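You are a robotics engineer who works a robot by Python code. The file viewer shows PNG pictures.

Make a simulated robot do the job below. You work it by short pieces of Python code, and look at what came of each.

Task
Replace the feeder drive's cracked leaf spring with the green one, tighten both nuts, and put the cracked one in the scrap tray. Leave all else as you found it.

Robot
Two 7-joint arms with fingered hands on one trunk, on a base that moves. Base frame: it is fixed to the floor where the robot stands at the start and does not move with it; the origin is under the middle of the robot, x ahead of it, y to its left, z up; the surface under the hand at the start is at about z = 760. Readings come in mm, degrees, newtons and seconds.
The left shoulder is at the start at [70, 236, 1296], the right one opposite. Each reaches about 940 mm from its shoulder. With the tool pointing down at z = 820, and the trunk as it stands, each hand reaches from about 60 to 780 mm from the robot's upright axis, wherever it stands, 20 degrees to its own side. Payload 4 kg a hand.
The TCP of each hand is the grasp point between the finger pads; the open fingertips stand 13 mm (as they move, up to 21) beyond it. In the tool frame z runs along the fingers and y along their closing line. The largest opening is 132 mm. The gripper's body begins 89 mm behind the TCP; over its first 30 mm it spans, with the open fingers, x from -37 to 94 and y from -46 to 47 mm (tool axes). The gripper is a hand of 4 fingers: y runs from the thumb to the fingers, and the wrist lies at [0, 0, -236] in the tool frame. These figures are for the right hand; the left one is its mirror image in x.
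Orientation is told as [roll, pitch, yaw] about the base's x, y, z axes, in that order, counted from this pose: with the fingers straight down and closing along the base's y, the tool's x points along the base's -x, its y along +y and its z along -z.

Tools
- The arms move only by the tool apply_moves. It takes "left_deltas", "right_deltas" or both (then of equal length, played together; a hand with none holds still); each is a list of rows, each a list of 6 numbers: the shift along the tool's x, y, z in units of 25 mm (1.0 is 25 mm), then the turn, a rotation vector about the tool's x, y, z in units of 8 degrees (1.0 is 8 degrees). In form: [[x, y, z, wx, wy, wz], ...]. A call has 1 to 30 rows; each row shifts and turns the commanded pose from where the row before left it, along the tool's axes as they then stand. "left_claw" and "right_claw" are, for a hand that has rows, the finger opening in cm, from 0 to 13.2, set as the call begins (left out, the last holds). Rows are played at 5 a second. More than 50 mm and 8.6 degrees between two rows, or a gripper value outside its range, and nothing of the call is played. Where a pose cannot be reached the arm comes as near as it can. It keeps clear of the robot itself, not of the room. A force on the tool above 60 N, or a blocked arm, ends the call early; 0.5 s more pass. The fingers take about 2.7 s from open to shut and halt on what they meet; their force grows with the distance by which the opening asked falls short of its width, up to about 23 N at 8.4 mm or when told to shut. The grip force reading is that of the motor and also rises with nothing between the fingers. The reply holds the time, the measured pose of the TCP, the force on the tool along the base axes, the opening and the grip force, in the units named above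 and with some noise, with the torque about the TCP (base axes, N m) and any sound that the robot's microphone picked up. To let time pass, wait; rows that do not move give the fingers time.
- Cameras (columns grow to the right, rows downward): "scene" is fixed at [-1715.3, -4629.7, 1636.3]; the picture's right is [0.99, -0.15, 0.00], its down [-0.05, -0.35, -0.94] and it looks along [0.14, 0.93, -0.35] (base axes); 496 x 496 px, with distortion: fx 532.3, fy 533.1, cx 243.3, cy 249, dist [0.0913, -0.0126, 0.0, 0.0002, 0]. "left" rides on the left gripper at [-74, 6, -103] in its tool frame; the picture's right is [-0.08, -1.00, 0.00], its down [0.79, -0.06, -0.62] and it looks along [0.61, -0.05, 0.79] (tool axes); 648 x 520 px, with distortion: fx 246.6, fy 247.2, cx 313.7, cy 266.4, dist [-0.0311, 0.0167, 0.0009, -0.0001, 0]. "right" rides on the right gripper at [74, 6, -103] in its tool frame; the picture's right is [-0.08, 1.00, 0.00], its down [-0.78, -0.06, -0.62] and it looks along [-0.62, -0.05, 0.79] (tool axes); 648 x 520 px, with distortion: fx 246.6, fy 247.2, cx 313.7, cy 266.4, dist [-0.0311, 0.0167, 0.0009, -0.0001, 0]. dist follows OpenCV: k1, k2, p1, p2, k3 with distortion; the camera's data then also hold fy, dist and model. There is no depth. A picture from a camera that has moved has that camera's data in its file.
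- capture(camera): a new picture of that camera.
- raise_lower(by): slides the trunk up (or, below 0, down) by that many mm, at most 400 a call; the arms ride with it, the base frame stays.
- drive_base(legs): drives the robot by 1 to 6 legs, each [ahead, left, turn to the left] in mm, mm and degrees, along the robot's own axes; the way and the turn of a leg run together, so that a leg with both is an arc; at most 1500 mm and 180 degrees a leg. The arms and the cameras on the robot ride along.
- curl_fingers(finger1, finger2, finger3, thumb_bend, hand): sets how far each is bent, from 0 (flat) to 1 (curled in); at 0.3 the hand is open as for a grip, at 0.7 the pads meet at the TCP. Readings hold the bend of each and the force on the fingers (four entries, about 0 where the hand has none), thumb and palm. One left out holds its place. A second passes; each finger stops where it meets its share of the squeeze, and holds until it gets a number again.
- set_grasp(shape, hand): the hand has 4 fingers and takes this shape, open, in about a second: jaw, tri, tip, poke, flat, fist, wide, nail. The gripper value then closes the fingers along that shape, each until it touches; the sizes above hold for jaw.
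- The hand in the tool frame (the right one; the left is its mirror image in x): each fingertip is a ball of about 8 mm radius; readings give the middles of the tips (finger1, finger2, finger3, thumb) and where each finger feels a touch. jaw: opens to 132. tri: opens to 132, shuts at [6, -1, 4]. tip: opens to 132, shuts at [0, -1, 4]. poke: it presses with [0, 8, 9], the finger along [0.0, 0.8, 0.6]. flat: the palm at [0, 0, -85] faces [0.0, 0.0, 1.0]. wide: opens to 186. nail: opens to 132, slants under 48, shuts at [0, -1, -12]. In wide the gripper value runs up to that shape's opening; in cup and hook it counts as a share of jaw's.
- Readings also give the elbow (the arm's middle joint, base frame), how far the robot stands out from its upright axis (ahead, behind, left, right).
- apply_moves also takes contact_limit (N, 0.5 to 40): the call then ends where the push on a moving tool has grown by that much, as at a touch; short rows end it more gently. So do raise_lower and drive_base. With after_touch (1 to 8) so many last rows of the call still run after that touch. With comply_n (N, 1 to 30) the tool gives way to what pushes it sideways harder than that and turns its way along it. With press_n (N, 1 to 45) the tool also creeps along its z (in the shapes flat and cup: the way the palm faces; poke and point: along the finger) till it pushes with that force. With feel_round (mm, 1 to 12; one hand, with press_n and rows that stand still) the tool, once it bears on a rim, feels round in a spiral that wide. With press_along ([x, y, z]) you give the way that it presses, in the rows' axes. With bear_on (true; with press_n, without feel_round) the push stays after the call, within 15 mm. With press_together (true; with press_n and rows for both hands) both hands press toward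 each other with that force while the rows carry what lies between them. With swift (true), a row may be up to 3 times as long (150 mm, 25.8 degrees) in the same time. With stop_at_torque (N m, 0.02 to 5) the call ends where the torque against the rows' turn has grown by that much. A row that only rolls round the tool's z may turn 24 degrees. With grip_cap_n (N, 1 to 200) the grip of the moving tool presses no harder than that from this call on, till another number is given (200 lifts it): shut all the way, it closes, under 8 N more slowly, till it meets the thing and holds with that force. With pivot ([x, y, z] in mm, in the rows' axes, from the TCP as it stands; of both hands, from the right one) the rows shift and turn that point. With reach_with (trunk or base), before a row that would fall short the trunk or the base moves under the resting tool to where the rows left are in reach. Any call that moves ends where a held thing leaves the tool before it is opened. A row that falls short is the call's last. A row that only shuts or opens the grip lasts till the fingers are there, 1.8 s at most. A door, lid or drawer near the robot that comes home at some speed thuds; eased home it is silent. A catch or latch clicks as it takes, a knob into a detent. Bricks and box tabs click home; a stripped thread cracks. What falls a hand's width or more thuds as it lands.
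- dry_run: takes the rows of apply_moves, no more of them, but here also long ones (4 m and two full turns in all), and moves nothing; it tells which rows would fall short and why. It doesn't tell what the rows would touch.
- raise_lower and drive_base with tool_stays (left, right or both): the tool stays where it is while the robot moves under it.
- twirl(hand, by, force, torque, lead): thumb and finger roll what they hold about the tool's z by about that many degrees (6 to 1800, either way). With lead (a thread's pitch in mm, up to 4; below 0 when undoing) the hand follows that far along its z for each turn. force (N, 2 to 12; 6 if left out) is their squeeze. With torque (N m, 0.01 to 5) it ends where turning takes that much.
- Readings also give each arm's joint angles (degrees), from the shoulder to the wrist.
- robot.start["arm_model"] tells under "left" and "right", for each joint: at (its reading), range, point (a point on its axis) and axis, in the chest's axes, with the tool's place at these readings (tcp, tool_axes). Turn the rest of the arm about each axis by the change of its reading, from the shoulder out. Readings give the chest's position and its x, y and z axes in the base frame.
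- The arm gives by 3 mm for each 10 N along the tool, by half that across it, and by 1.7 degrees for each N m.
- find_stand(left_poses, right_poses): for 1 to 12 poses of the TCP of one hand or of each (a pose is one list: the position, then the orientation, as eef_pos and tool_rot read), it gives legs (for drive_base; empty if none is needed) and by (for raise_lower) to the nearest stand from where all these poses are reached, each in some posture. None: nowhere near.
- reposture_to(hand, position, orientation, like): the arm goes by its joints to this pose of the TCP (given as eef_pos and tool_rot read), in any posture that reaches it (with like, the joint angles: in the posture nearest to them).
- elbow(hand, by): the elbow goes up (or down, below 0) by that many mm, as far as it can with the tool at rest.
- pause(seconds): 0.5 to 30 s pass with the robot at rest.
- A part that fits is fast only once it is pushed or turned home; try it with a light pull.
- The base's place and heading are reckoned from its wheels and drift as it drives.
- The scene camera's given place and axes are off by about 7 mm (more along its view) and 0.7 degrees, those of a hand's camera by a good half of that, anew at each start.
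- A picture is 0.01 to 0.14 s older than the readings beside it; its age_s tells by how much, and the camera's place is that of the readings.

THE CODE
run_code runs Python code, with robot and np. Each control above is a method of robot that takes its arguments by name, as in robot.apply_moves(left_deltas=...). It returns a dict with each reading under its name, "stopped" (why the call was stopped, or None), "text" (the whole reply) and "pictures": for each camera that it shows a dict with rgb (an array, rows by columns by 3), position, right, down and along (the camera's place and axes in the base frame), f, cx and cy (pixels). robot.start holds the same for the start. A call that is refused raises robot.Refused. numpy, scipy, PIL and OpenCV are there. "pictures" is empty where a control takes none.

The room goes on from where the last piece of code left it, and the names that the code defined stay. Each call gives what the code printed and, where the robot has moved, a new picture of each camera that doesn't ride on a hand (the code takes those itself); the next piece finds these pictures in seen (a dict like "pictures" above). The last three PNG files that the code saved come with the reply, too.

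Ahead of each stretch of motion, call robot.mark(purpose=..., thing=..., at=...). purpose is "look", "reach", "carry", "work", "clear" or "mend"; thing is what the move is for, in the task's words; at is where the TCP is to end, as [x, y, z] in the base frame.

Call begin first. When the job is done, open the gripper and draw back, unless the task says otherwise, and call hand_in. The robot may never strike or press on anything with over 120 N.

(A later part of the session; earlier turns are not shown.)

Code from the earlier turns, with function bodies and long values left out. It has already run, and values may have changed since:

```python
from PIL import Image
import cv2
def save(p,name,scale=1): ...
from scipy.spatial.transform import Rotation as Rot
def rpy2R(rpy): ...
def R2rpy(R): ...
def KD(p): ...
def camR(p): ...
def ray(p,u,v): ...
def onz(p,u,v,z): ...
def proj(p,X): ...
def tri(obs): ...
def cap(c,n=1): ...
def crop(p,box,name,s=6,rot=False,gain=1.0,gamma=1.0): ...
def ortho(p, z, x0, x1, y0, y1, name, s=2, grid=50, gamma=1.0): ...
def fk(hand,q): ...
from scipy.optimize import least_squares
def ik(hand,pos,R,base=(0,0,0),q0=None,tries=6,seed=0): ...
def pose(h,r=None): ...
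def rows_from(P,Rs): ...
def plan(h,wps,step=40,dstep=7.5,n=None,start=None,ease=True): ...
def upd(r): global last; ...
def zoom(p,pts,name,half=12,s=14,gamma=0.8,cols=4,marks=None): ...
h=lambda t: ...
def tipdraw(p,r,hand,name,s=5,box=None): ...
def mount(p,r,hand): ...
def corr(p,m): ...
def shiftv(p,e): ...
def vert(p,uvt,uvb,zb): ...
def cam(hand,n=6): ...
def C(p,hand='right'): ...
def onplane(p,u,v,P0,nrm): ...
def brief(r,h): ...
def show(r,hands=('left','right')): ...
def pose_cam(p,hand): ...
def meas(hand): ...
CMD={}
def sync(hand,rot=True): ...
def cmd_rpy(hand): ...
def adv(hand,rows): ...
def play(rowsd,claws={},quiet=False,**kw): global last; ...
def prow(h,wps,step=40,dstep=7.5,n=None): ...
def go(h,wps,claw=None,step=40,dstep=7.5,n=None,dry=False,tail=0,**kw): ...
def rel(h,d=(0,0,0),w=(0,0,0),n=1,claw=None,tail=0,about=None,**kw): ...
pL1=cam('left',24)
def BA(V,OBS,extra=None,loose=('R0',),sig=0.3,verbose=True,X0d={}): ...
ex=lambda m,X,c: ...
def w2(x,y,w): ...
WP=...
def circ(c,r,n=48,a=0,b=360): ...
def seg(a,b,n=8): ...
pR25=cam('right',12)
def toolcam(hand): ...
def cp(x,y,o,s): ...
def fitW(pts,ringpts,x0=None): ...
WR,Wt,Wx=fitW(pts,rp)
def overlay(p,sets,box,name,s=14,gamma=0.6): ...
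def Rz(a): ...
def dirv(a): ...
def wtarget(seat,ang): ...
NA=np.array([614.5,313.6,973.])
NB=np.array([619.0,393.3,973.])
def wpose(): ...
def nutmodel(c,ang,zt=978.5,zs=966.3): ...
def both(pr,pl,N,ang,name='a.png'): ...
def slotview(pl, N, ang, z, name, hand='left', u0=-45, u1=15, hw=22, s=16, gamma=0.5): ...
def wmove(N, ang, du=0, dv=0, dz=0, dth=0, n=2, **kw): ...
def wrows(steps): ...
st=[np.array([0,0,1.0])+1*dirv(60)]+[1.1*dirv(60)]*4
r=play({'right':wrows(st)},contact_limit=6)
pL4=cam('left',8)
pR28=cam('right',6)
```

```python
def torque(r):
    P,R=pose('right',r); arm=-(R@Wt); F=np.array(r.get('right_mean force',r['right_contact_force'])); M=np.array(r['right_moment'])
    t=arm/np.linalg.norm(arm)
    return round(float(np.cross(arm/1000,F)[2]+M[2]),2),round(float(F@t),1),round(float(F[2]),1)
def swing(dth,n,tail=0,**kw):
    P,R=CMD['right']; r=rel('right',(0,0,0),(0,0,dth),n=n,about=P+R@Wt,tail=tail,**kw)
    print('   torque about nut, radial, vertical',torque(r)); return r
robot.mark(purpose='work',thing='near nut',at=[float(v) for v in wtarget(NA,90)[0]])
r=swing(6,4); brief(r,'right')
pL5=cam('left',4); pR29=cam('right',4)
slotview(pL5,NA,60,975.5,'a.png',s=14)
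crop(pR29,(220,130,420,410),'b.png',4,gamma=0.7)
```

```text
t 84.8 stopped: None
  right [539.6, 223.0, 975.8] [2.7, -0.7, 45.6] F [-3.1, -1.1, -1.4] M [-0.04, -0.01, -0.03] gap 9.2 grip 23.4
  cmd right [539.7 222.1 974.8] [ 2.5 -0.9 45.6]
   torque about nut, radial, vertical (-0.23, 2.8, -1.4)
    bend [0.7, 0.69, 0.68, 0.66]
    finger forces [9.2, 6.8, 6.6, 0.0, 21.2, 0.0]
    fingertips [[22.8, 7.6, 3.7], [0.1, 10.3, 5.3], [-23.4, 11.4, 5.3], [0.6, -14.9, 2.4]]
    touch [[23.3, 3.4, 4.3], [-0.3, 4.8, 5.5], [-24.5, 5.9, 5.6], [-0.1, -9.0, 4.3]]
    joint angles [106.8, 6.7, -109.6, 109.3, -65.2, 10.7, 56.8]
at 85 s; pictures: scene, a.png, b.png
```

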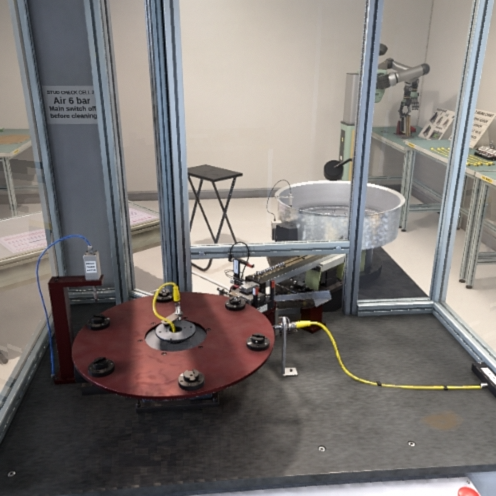

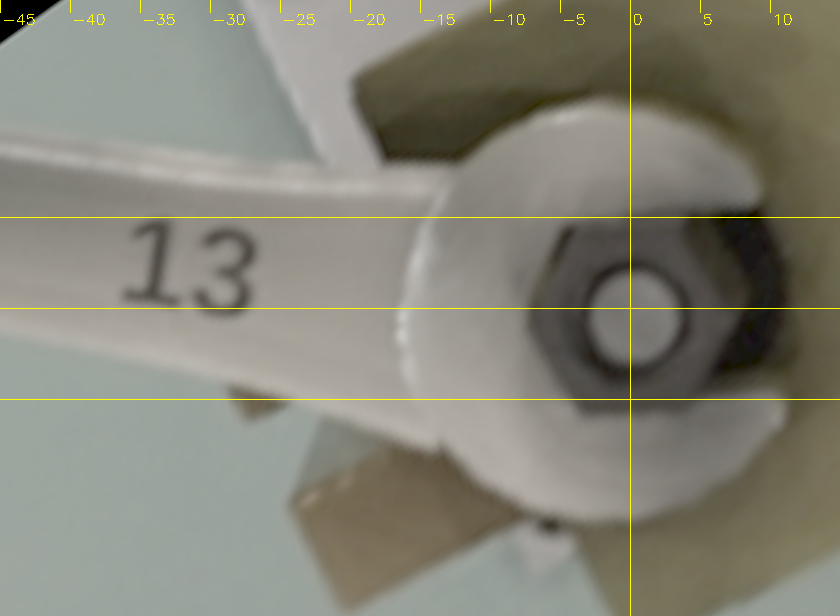

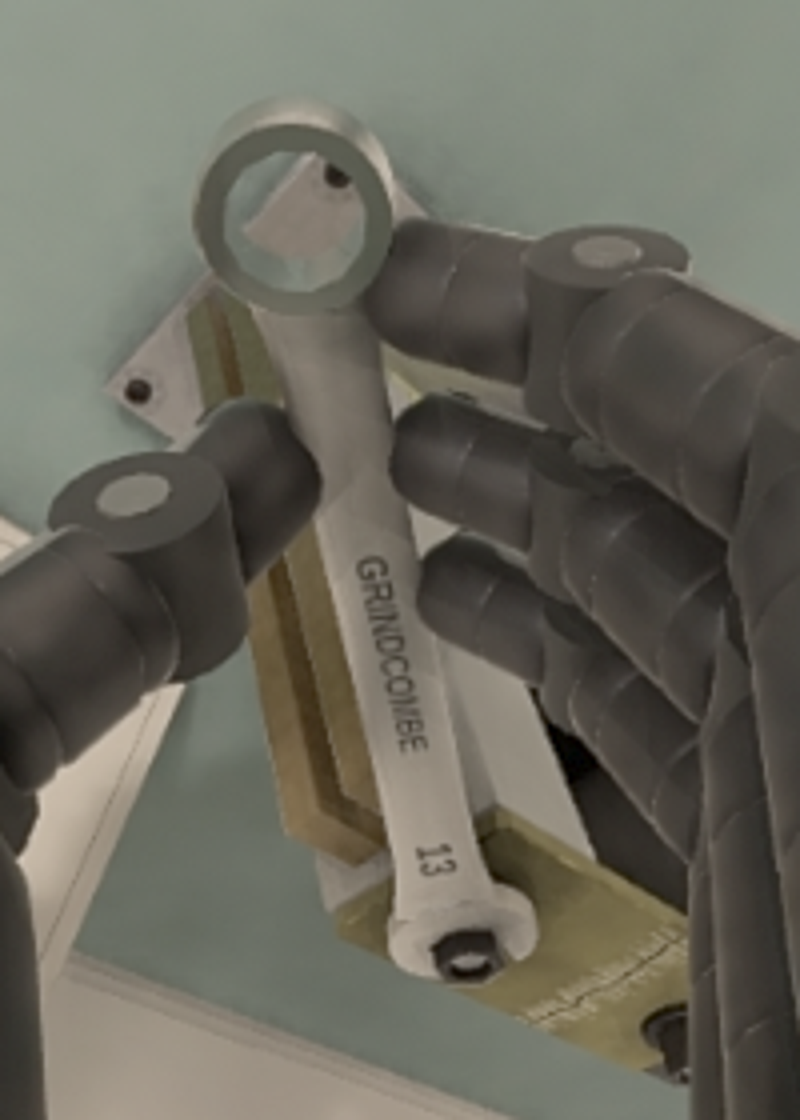

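```python
ims=[]
for i in range(4):
    r=swing(3,2,quiet=True); print(r['stopped'],r['right_contact_force'],r['right_finger forces'],r['right_fingertips'],[l for l in r['text'].split('\n') if 'sound' in l or 'hear' in l])
    p=cam('left',3); ims.append(slotview(p,NA,60,975.5,None,u0=-25,u1=15,hw=20,s=12))
    if abs(torque(r)[0])>2.2: break
while len(ims)%2: ims.append(ims[0]*0)
Image.fromarray(np.vstack([np.hstack(ims[i:i+2]) for i in range(0,len(ims),2)])).save('a.png')
pR29=cam('right',4)
crop(pR29,(220,130,420,410),'b.png',4,gamma=0.7)
```

```text
torque about nut, radial, vertical (-0.2, 1.2, -0.3)
None [-2.4, 0.2, -0.3] [8.4, 7.2, 7.5, 0.0, 20.9, 0.1] [[23.2, 8.6, 4.1], [0.1, 10.3, 5.3], [-23.4, 11.4, 5.3], [0.6, -14.9, 2.4]] []
   torque about nut, radial, vertical (-0.17, 3.1, 0.7)
None [-3.3, -1.5, 0.7] [8.1, 7.4, 7.7, 0.0, 21.0, 0.0] [[23.2, 8.6, 4.1], [0.1, 10.3, 5.3], [-23.4, 11.4, 5.3], [0.6, -14.9, 2.4]] []
   torque about nut, radial, vertical (-0.18, 1.1, -1.7)
None [-2.0, -0.2, -1.7] [8.1, 7.4, 7.5, 0.0, 21.2, 0.1] [[23.5, 9.3, 5.9], [0.1, 10.3, 5.3], [-23.4, 11.4, 5.3], [0.6, -14.9, 2.4]] []
   torque about nut, radial, vertical (-0.28, 1.9, -0.3)
None [-2.7, -0.8, -0.3] [8.6, 7.3, 6.8, 0.0, 21.3, 0.0] [[23.5, 9.3, 5.9], [0.1, 10.3, 5.3], [-23.4, 11.4, 5.3], [0.6, -14.9, 2.4]] []
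at 88 s; pictures: scene, a.png, b.png
```

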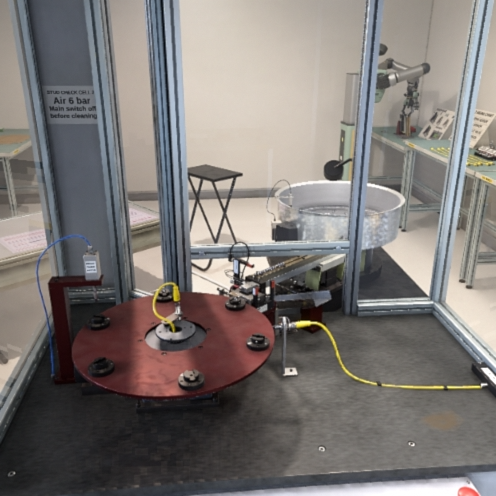

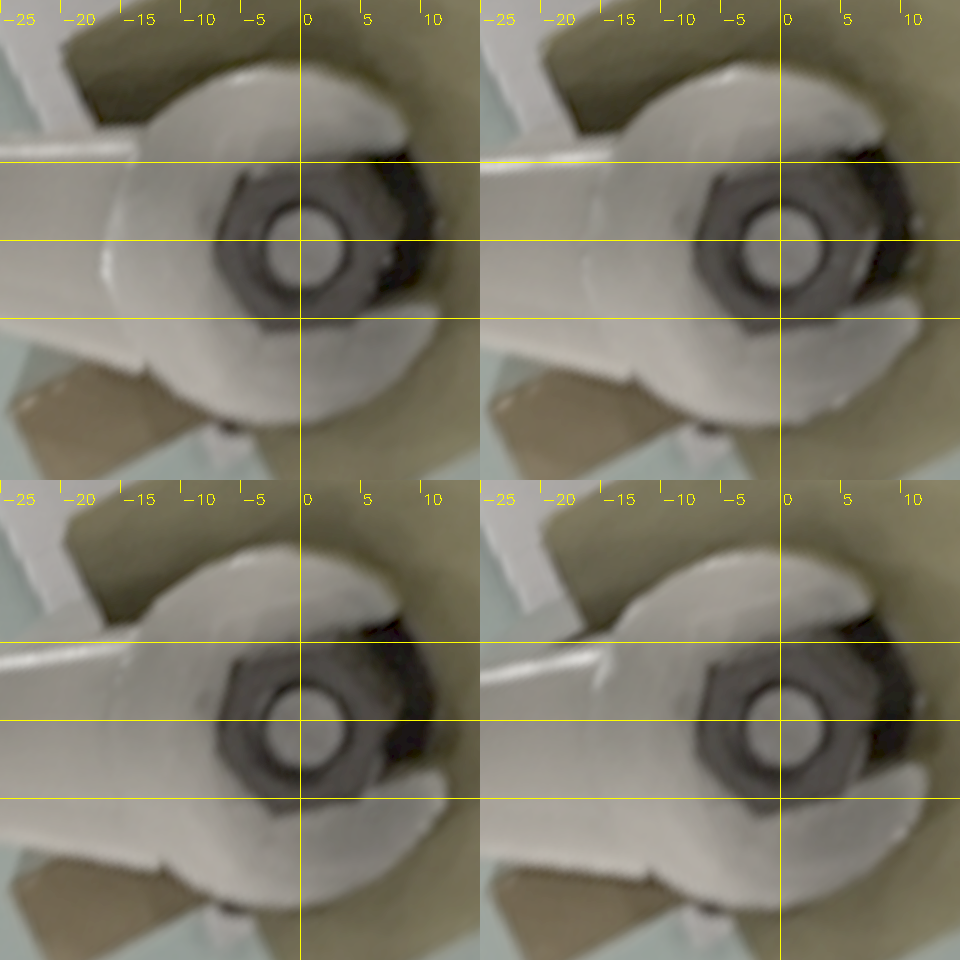

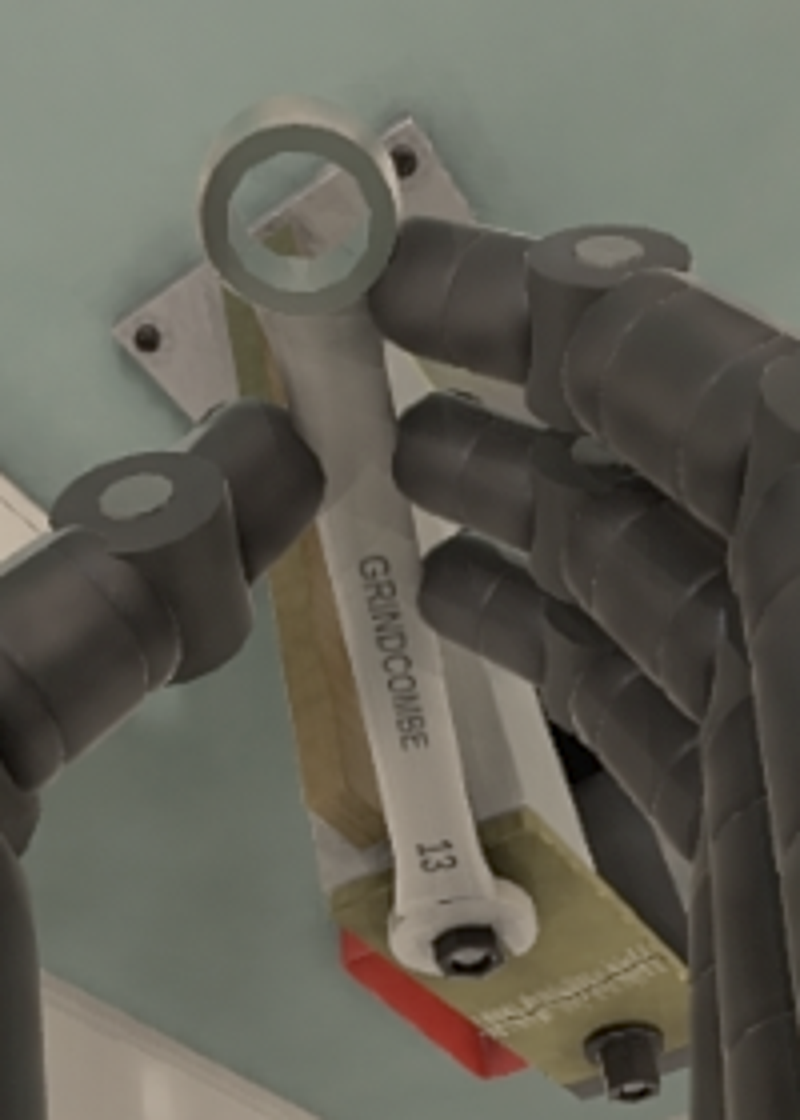

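```python
r=swing(15,5,tail=3)
r=swing(15,5,tail=3); brief(r,'right')
p=cam('left',4); slotview(p,NA,60,975.5,'a.png',u0=-25,u1=15,hw=20,s=16)
```

```text
t 89.5 stopped: None
  right [590.7, 198.2, 975.5] [2.8, -1.3, 72.7] F [-0.9, 1.5, -0.1] M [-0.01, 0.03, -0.03] gap 8.5 grip 23.1
  > left_mean force: [0.12, -0.06, -0.12]
  > right_mean force: [-0.93, 1.25, -0.64]
  cmd right [589.2 198.5 974.8] [ 2.5 -0.9 72.6]
   torque about nut, radial, vertical (-0.17, -1.0, -0.6)
t 91.2 stopped: None
  right [621.3, 196.7, 976.0] [2.4, -0.9, 87.7] F [0.2, -0.4, -0.8] M [-0.05, 0.01, 0.07] gap 8.5 grip 23.2
  > left_mean force: [-0.46, 0.04, -0.06]
  > right_mean force: [-1.0, -0.43, -0.87]
  cmd right [619.8 196.2 974.8] [ 2.5 -0.9 87.6]
   torque about nut, radial, vertical (-0.05, 0.4, -0.9)
    bend [0.7, 0.69, 0.68, 0.66]
    finger forces [8.1, 7.1, 7.4, 0.0, 21.9, 0.0]
    fingertips [[23.5, 9.3, 5.9], [0.1, 10.3, 5.3], [-23.4, 11.4, 5.3], [0.6, -14.9, 2.4]]
    touch [[23.6, 3.5, 4.3], [-0.4, 4.3, 4.7], [-23.5, 7.0, 5.1], [1.3, -8.4, 4.0]]
    joint angles [111.0, 5.7, -119.3, 96.0, -59.8, 20.2, 2.4]
at 91 s; pictures: scene, a.png
```

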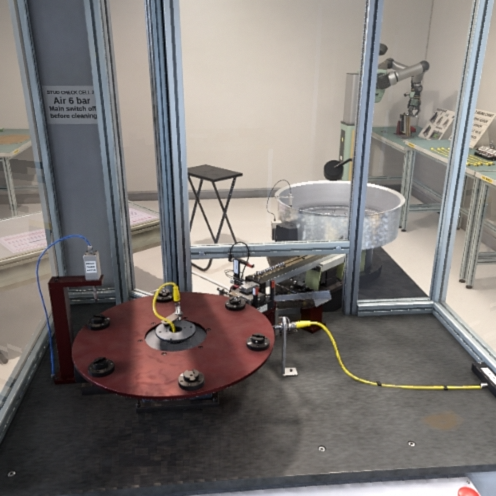

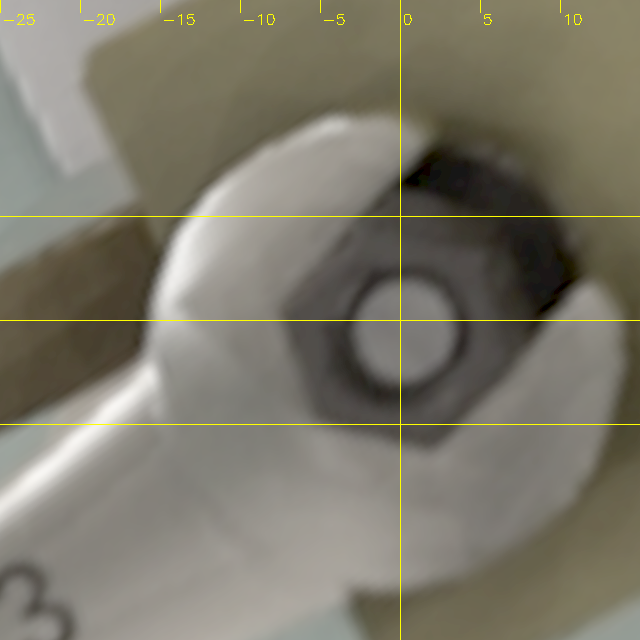

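```python
slotview(pL1,NB,57,978.5,'a.png',u0=-15,u1=15,hw=15,s=30,gamma=0.45)
slotview(pL1,NA,57,978.5,'b.png',u0=-15,u1=15,hw=15,s=30,gamma=0.45)
pR30=cam('right',6)
crop(pR30,(300,330,370,390),'c.png',18,gamma=0.9)
for a in [0,27,57,87]:
    P,e=wtarget(NB,a); print(a,P.round(),e.round(),ik('right',P,rpy2R(e),(126,187,0),q0=[108,0,-110,100,-65,15,60],tries=1))
```

```text
0 [506. 424. 976.] [  3.  -1. -21.] (np.float64(7.9), array([ 91., -23., -92.,  75., -84.,  -0., 119.]))
27 [504. 369. 976.] [ 3. -1.  6.] (np.float64(0.0), array([ 107.,  -17., -107.,   90.,  -66.,   14.,  103.]))
57 [531. 315. 976.] [ 3. -1. 36.] (np.float64(0.0), array([ 108.,   -9., -110.,   96.,  -63.,   16.,   70.]))
87 [582. 282. 976.] [ 3. -1. 66.] (np.float64(0.0), array([ 108.,   -5., -114.,   91.,  -63.,   20.,   30.]))
at 91 s; pictures: a.png, b.png, c.png
```

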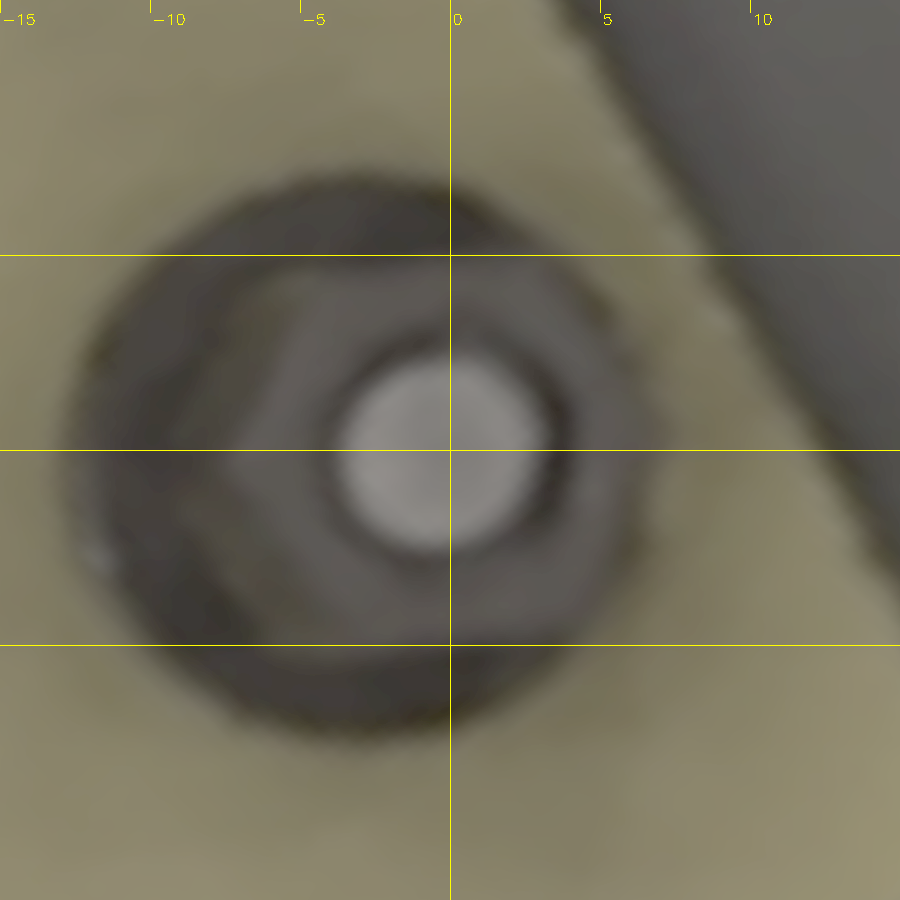

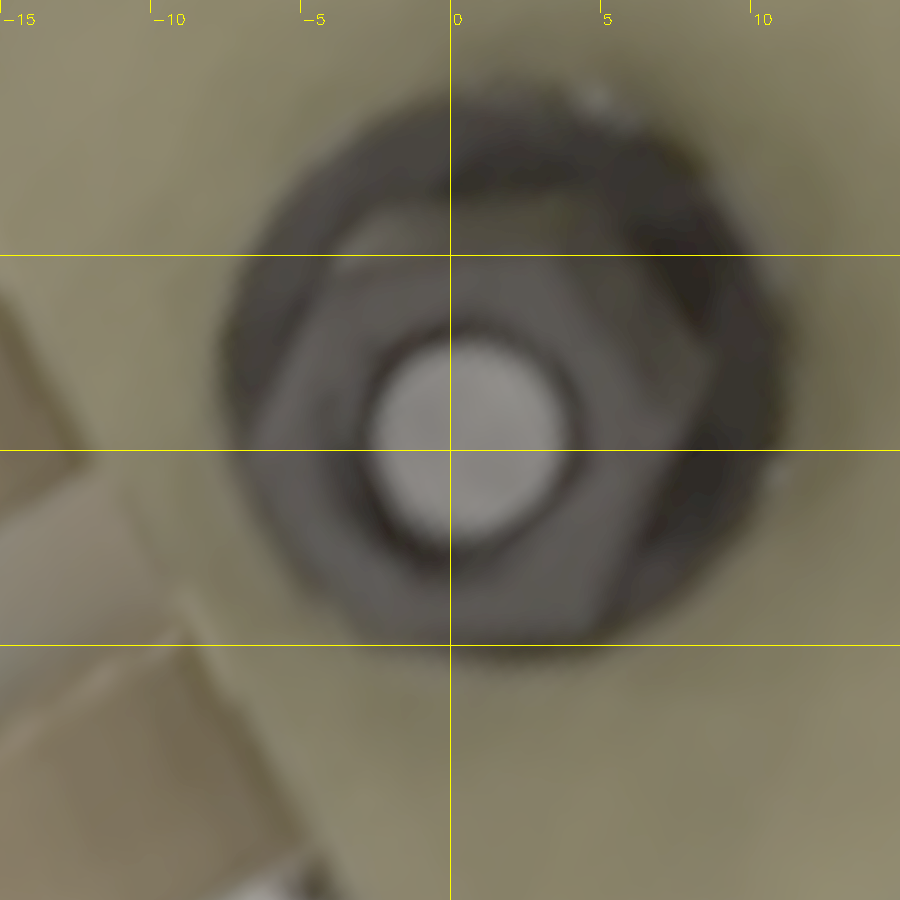

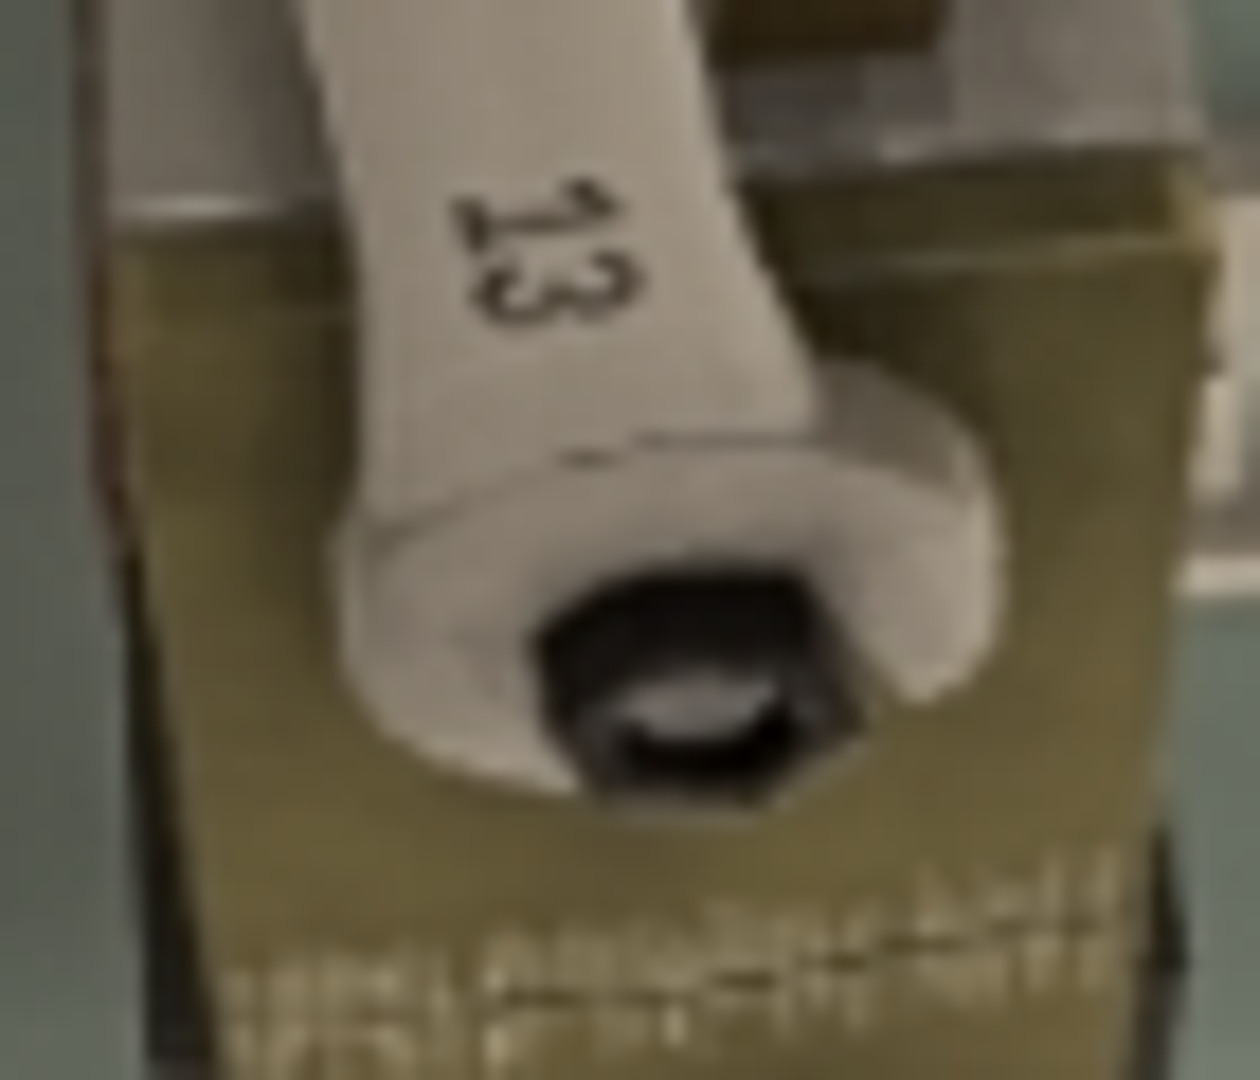

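```python
WR0,Wt0=WR.copy(),Wt.copy(); REF=pR25
def gray(a): return cv2.cvtColor(a,cv2.COLOR_RGB2GRAY).astype(np.float32)
def track(p):
    global WR,Wt
    S=4; t=cv2.resize(gray(REF['rgb'][339:352,322:338]),None,fx=S,fy=S,interpolation=cv2.INTER_CUBIC)
    im=cv2.resize(gray(p['rgb'][309:372,302:358]),None,fx=S,fy=S,interpolation=cv2.INTER_CUBIC)
    cc=cv2.matchTemplate(im,t,cv2.TM_CCOEFF_NORMED); _,mx,_,loc=cv2.minMaxLoc(cc)
    d=np.array([loc[0]/S-20,loc[1]/S-30]); c=toolcam('right')
    uv=proj(c,WR0@WP['13']+Wt0)[0]+d; g=np.array([0,0,4.])
    def T(x): Q=Rot.from_rotvec([0,x[0],x[1]],degrees=True).as_matrix(); return Q@WR0,Q@(Wt0-g)+g
    s=least_squares(lambda x:proj(c,T(x)[0]@WP['13']+T(x)[1])[0]-uv,[0,0])
    WR,Wt=T(s.x); print('track',round(mx,2),d,s.x.round(2),Wt.round(1))
track(pR30)
def pad(a,b):
    n=max(len(a),len(b)); return a+[[0]*6]*(n-len(a)),b+[[0]*6]*(n-len(b))
robot.mark(purpose='clear',thing='near nut',at=[float(v) for v in CMD['right'][0]-20*dirv(108)])
r=play({'right':wrows([-4*dirv(107.5),-7*dirv(107.5),-9*dirv(107.5)+[0,0,2]])})
sync('right',rot=False)
P,e=wtarget(NB-17*dirv(60)+[0,0,0.3],60); P0=CMD['right'][0]; e0=cmd_rpy('right')
w=[(P0+[-12,0,16],e0*0.85+e*0.15),(P-10*dirv(60)+[0,-12,14],e*0.92+e0*0.08),(P,e)]
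rr=prow('right',w,step=25,dstep=7); rl=prow('left',[(CMD['left'][0]+[4,80,0],[0,0,180])],n=len(rr)-2)
rr,rl=pad(rr,rl); print(robot.dry_run(right_deltas=rr,left_deltas=rl)['text'])
robot.mark(purpose='reach',thing='far nut',at=[float(v) for v in wtarget(NB,60)[0]])
r=play({'right':rr,'left':rl})
pL6=cam('left',8); pR31=cam('right',6); track(pR31); print(wpose()[1])
slotview(pL6,NB,60,976,'a.png',s=20); both(pR31,pL6,NB,60,'b.png')
```

```text
track 0.94 [ 0.5  -1.25] [ 0.68 -0.28] [-116.9   11.6    6.8]
t 92.4 stopped: None
  right [627.5, 177.7, 977.9] [2.4, -0.9, 87.6] F [0.6, 0.0, -1.2] M [-0.03, 0.0, 0.01] gap 8.7 grip 22.9
  cmd right [625.8 177.1 976.8] [ 2.5 -0.9 87.6]
every row is in reach
left fingertips at the last pose, as now bent (base frame): [[653.0, 366.0, 1020.0], [676.0, 366.0, 1020.0], [699.0, 366.0, 1020.0], [676.0, 516.0, 1021.0]]
right fingertips at the last pose, as now bent (base frame): [[502.0, 288.0, 972.0], [519.0, 303.0, 973.0], [536.0, 319.0, 973.0], [535.0, 283.0, 973.0]]
t 95.6 stopped: None
  right [525.8, 295.2, 974.7] [2.7, -1.8, 39.2] F [-0.1, 0.0, -0.7] M [0.01, 0.02, 0.02] gap 8.7 grip 23.6
  left [675.7, 438.9, 1025.9] [-0.1, -0.1, -180.0] F [-0.4, 0.8, 0.6] M [-0.01, -0.02, 0.0] gap 131.8 grip 0.1
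  cmd right [527.  295.8 976.4] [ 2.5 -1.6 39. ]
  cmd left [ 674.8  440.1 1025. ] [  0.   0. 180.]
track 0.87 [-0.5 -1.5] [0.87 0.2 ] [-117.    10.6    7.2]
[609.02753943 378.16539026 971.90469139]
at 96 s; pictures: scene, a.png, b.png
```

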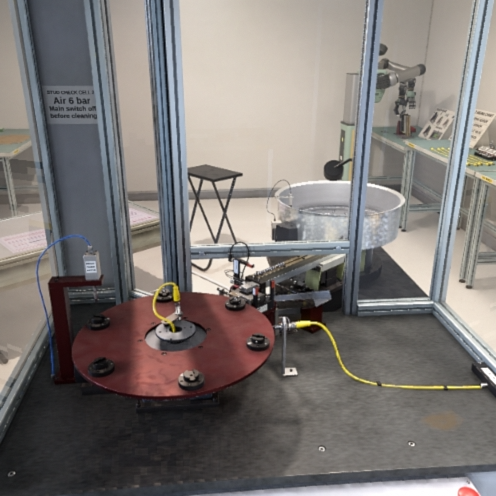

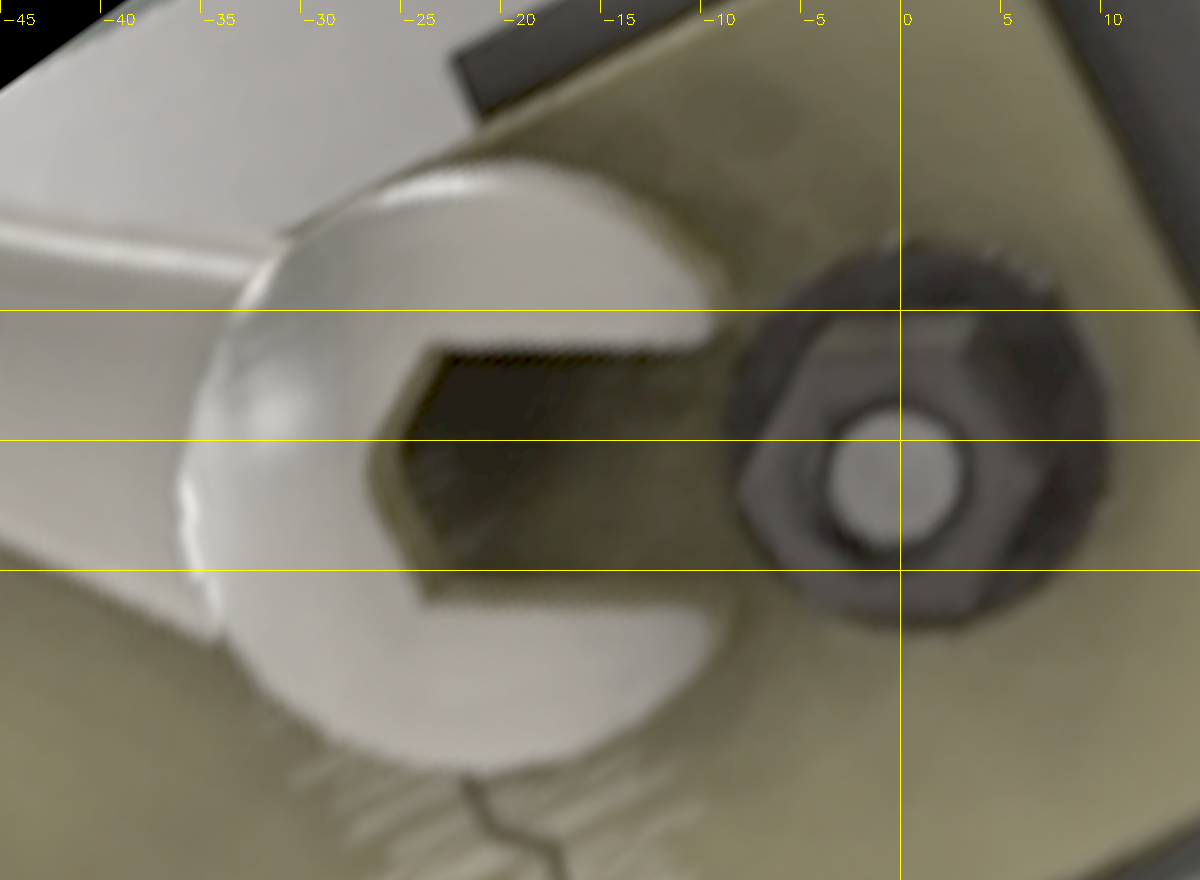

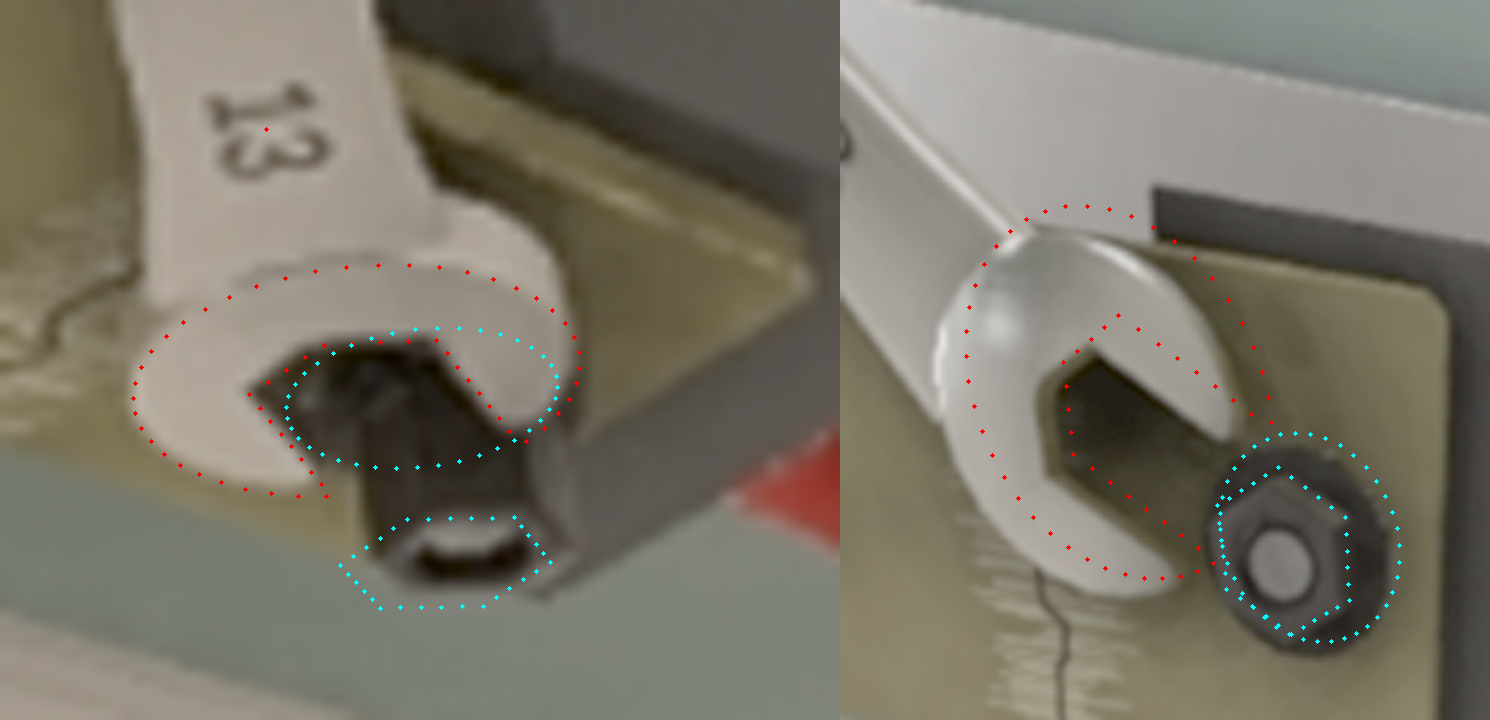

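```python
st=[0.4*dirv(150)+2.5*dirv(60)+[0,0,0.4]]+[1.7*dirv(60)]*10
r=play({'right':wrows(st)},contact_limit=6); brief(r,'right')
pL7=cam('left',6); pR32=cam('right',4)
slotview(pL7,NB,60,975.5,'a.png',s=16)
crop(pR32,(300,330,370,390),'c.png',12,gamma=0.9)
```

```text
t 98.2 stopped: stopped in row 11 (right hand): the force on the tool changed by as much as was asked; the commanded pose now lies on the row's line, as far along as the tool got
  right [532.3, 306.6, 977.9] [2.7, -1.8, 39.2] F [0.8, 1.4, -1.0] M [-0.01, 0.03, 0.02] gap 8.7 grip 23.0
  cmd right [532.6 306.9 978.1] [ 2.5 -1.6 39. ]
    bend [0.7, 0.69, 0.68, 0.66]
    finger forces [8.1, 6.7, 7.7, 0.1, 22.5, 0.1]
    fingertips [[23.5, 9.3, 5.9], [0.1, 10.3, 5.3], [-23.4, 11.4, 5.3], [0.6, -14.9, 2.4]]
    touch [[22.9, 3.2, 4.1], [-0.8, 4.9, 4.6], [-23.8, 6.1, 4.7], [0.5, -9.2, 3.8]]
    joint angles [105.6, -5.7, -106.9, 98.8, -66.1, 11.8, 66.0]
at 98 s; pictures: scene, a.png, c.png
```

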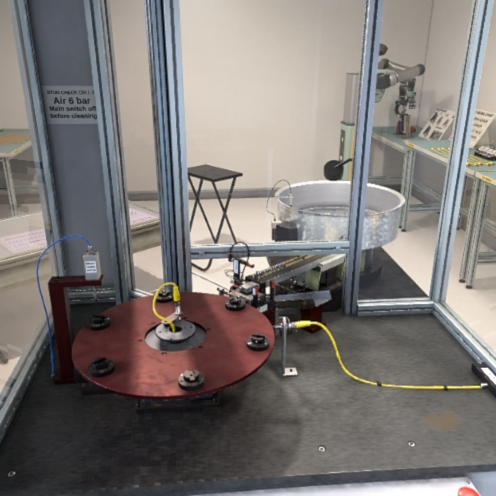

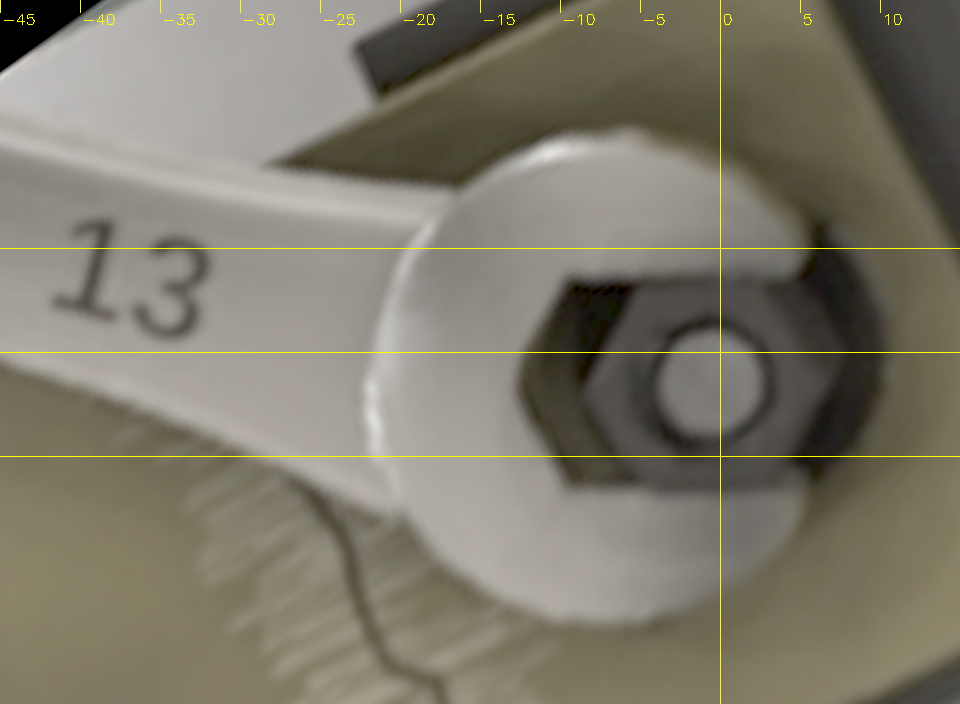

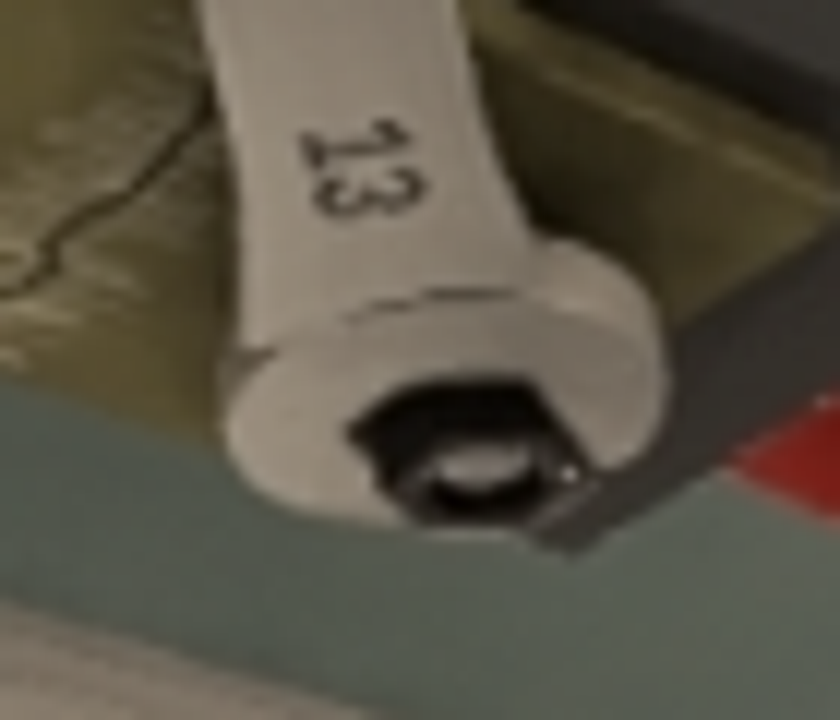

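```python
r=play({'right':wrows([2*dirv(60)+[0,0,-0.6],2*dirv(60)+[0,0,-0.6]])})
robot.mark(purpose='work',thing='far nut',at=[float(v) for v in wtarget(NB,87)[0]])
ims=[]
for d,n in [(6,3),(6,2),(15,5)]:
    r=swing(d,n,tail=3)
    p=cam('left',3); ims.append(slotview(p,NB,60,975.5,None,u0=-25,u1=15,hw=20,s=12))
Image.fromarray(np.hstack(ims)).save('a.png')
pR33=cam('right',4); crop(pR33,(220,130,420,410),'b.png',4,gamma=0.7)
```

```text
t 98.9 stopped: None
  right [533.6, 309.1, 975.0] [2.7, -1.7, 39.3] F [-2.8, -2.8, -0.2] M [-0.01, 0.02, 0.02] gap 8.7 grip 23.1
  cmd right [534.6 310.3 976.9] [ 2.5 -1.6 39. ]
t 100.2 stopped: None
  right [544.0, 301.7, 976.2] [2.5, -1.9, 45.0] F [0.0, 0.5, -0.6] M [-0.03, 0.02, -0.01] gap 8.7 grip 23.4
  > left_mean force: [-0.15, 0.15, 0.03]
  > right_mean force: [-0.44, 0.72, -0.92]
  cmd right [543.6 302.  976.9] [ 2.5 -1.6 45. ]
   torque about nut, radial, vertical (-0.1, -0.3, -0.9)
t 101.3 stopped: None
  right [554.1, 293.9, 976.4] [2.6, -1.5, 51.1] F [-1.1, 1.7, -1.2] M [-0.04, 0.02, 0.02] gap 8.7 grip 23.2
  > left_mean force: [0.03, 0.13, -0.3]
  > right_mean force: [-1.21, 1.71, -0.75]
  cmd right [553.5 294.6 976.9] [ 2.5 -1.6 51. ]
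   torque about nut, radial, vertical (-0.21, -0.8, -0.8)
t 103.0 stopped: None
  right [580.4, 282.1, 976.2] [2.8, -1.8, 66.1] F [-1.0, 2.6, -1.0] M [-0.03, 0.0, -0.02] gap 8.7 grip 22.8
  > left_mean force: [-0.03, 0.04, 0.19]
  > right_mean force: [-0.25, 1.99, -0.45]
  cmd right [581.  281.1 976.9] [ 2.5 -1.6 66. ]
   torque about nut, radial, vertical (-0.12, -1.8, -0.5)
at 103 s; pictures: scene, a.png, b.png
```

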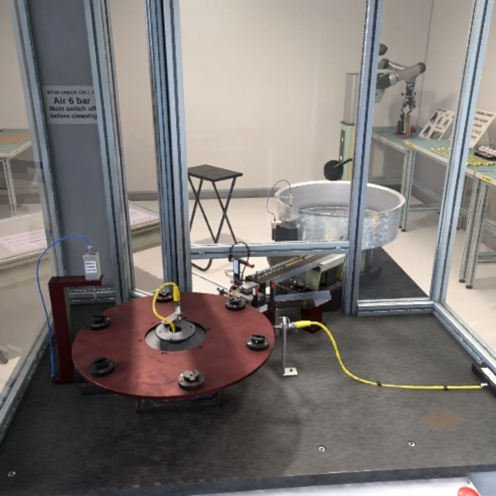

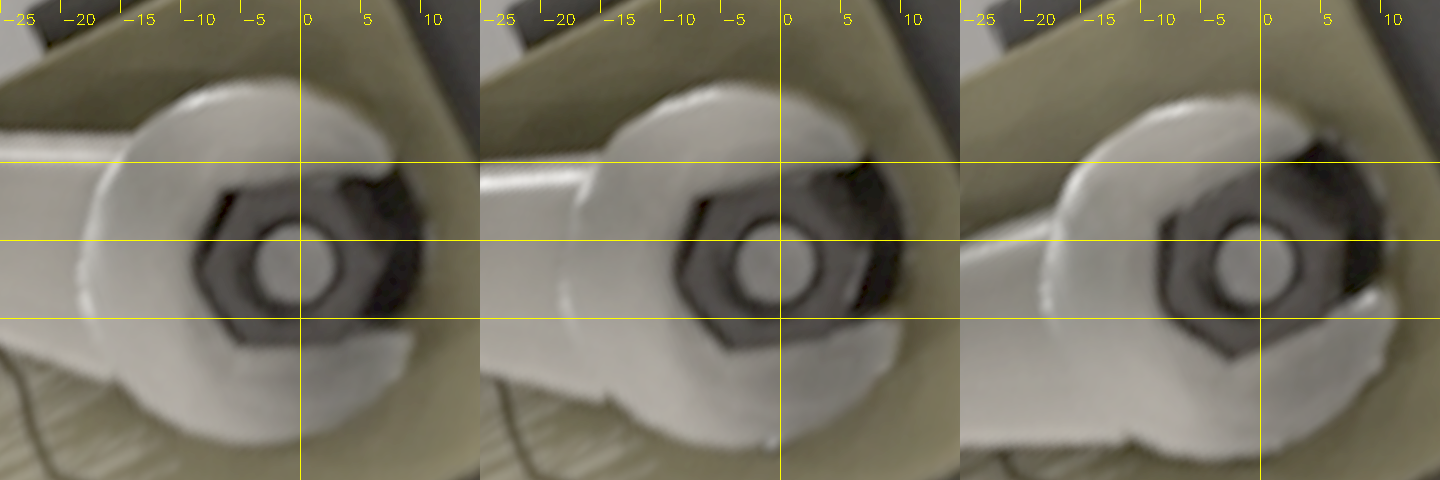

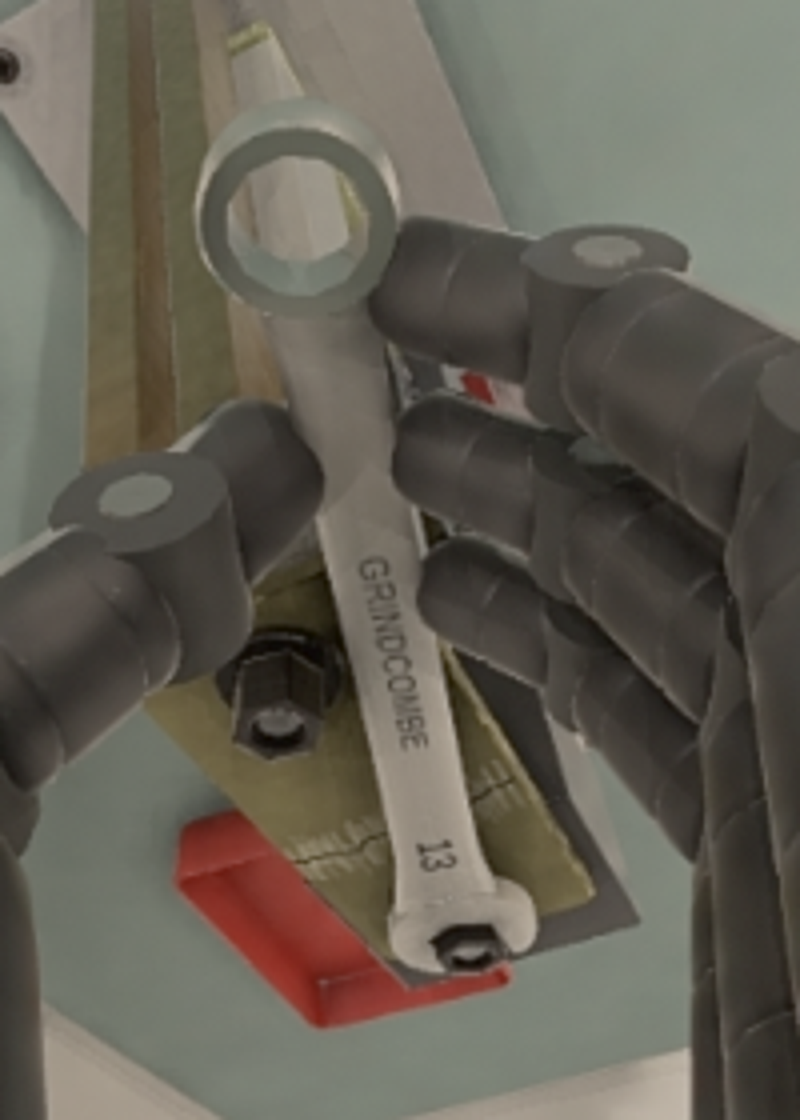

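```python
pR33=cam('right',16)
c=C(pR33)
u,v=proj(c,NA)[0].astype(int); print(u,v)
crop(pR33,(u-28,v-28,u+28,v+28),'a.png',20,gamma=0.45)
print(u-28,v-28)
```

```text
289 305
261 277
at 103 s; pictures: a.png
```

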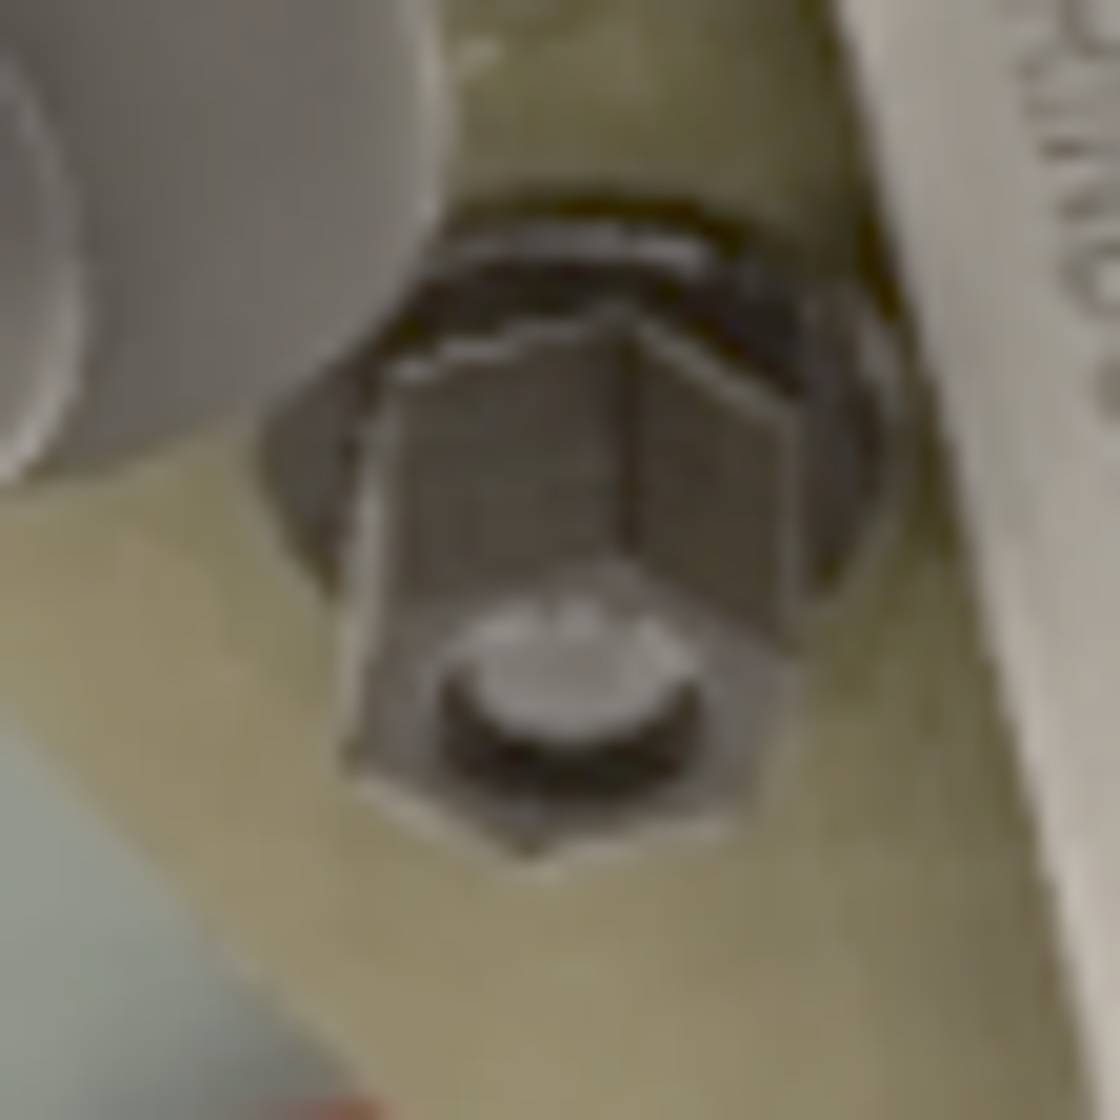

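```python
o=(261,277); c=C(pR33)
top=[(625,555),(800,655),(750,820),(530,860),(350,765),(385,610)]
bot=[(622,310),(795,415),None,None,None,(388,378)]
def f(x):
    cx,cy,zt,zb,a,zs,zf,rf=x; res=[]
    for i in range(6):
        d=dirv(a-60*i)*7.5
        res+=list(proj(c,[cx+d[0],cy+d[1],zt])[0]-cp(*top[i],o,20))
        if bot[i]: res+=list(proj(c,[cx+d[0],cy+d[1],zb])[0]-cp(*bot[i],o,20))
    res+=list(proj(c,[cx,cy,zs])[0]-cp(577,665,o,20))
    for q in [(262,460),(330,590),(820,595),(890,440),(580,250)]:
        P=onz(c,*cp(*q,o,20),zf); res.append(2*(np.hypot(P[0]-cx,P[1]-cy)-rf))
    res.append((zs-976.7)*3)
    return res
for a in [226,286,166,46]:
    s=least_squares(f,[614,313,978,968,a,976,968,10]); print(s.x.round(2),round(s.cost,2))
cx,cy=s.x[:2]
for z in [965,966,967]:
    P=onz(c,*cp(580,215,o,20),z); print(z,np.hypot(P[0]-cx,P[1]-cy))
```

```text
[614.52 312.97 978.46 968.71 227.73 976.68 968.47   9.94] 0.9
[614.52 312.97 978.46 968.71 227.73 976.68 968.47   9.94] 0.9
[614.52 312.97 978.46 968.71 227.73 976.68 968.47   9.94] 0.9
[ 614.52  312.97  978.46  968.71 -132.27  976.68  968.47    9.94] 0.9
965 7.9759486949670615
966 8.947192107088405
967 9.918493597342238
at 103 s; pictures: none, as the robot has not moved
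```

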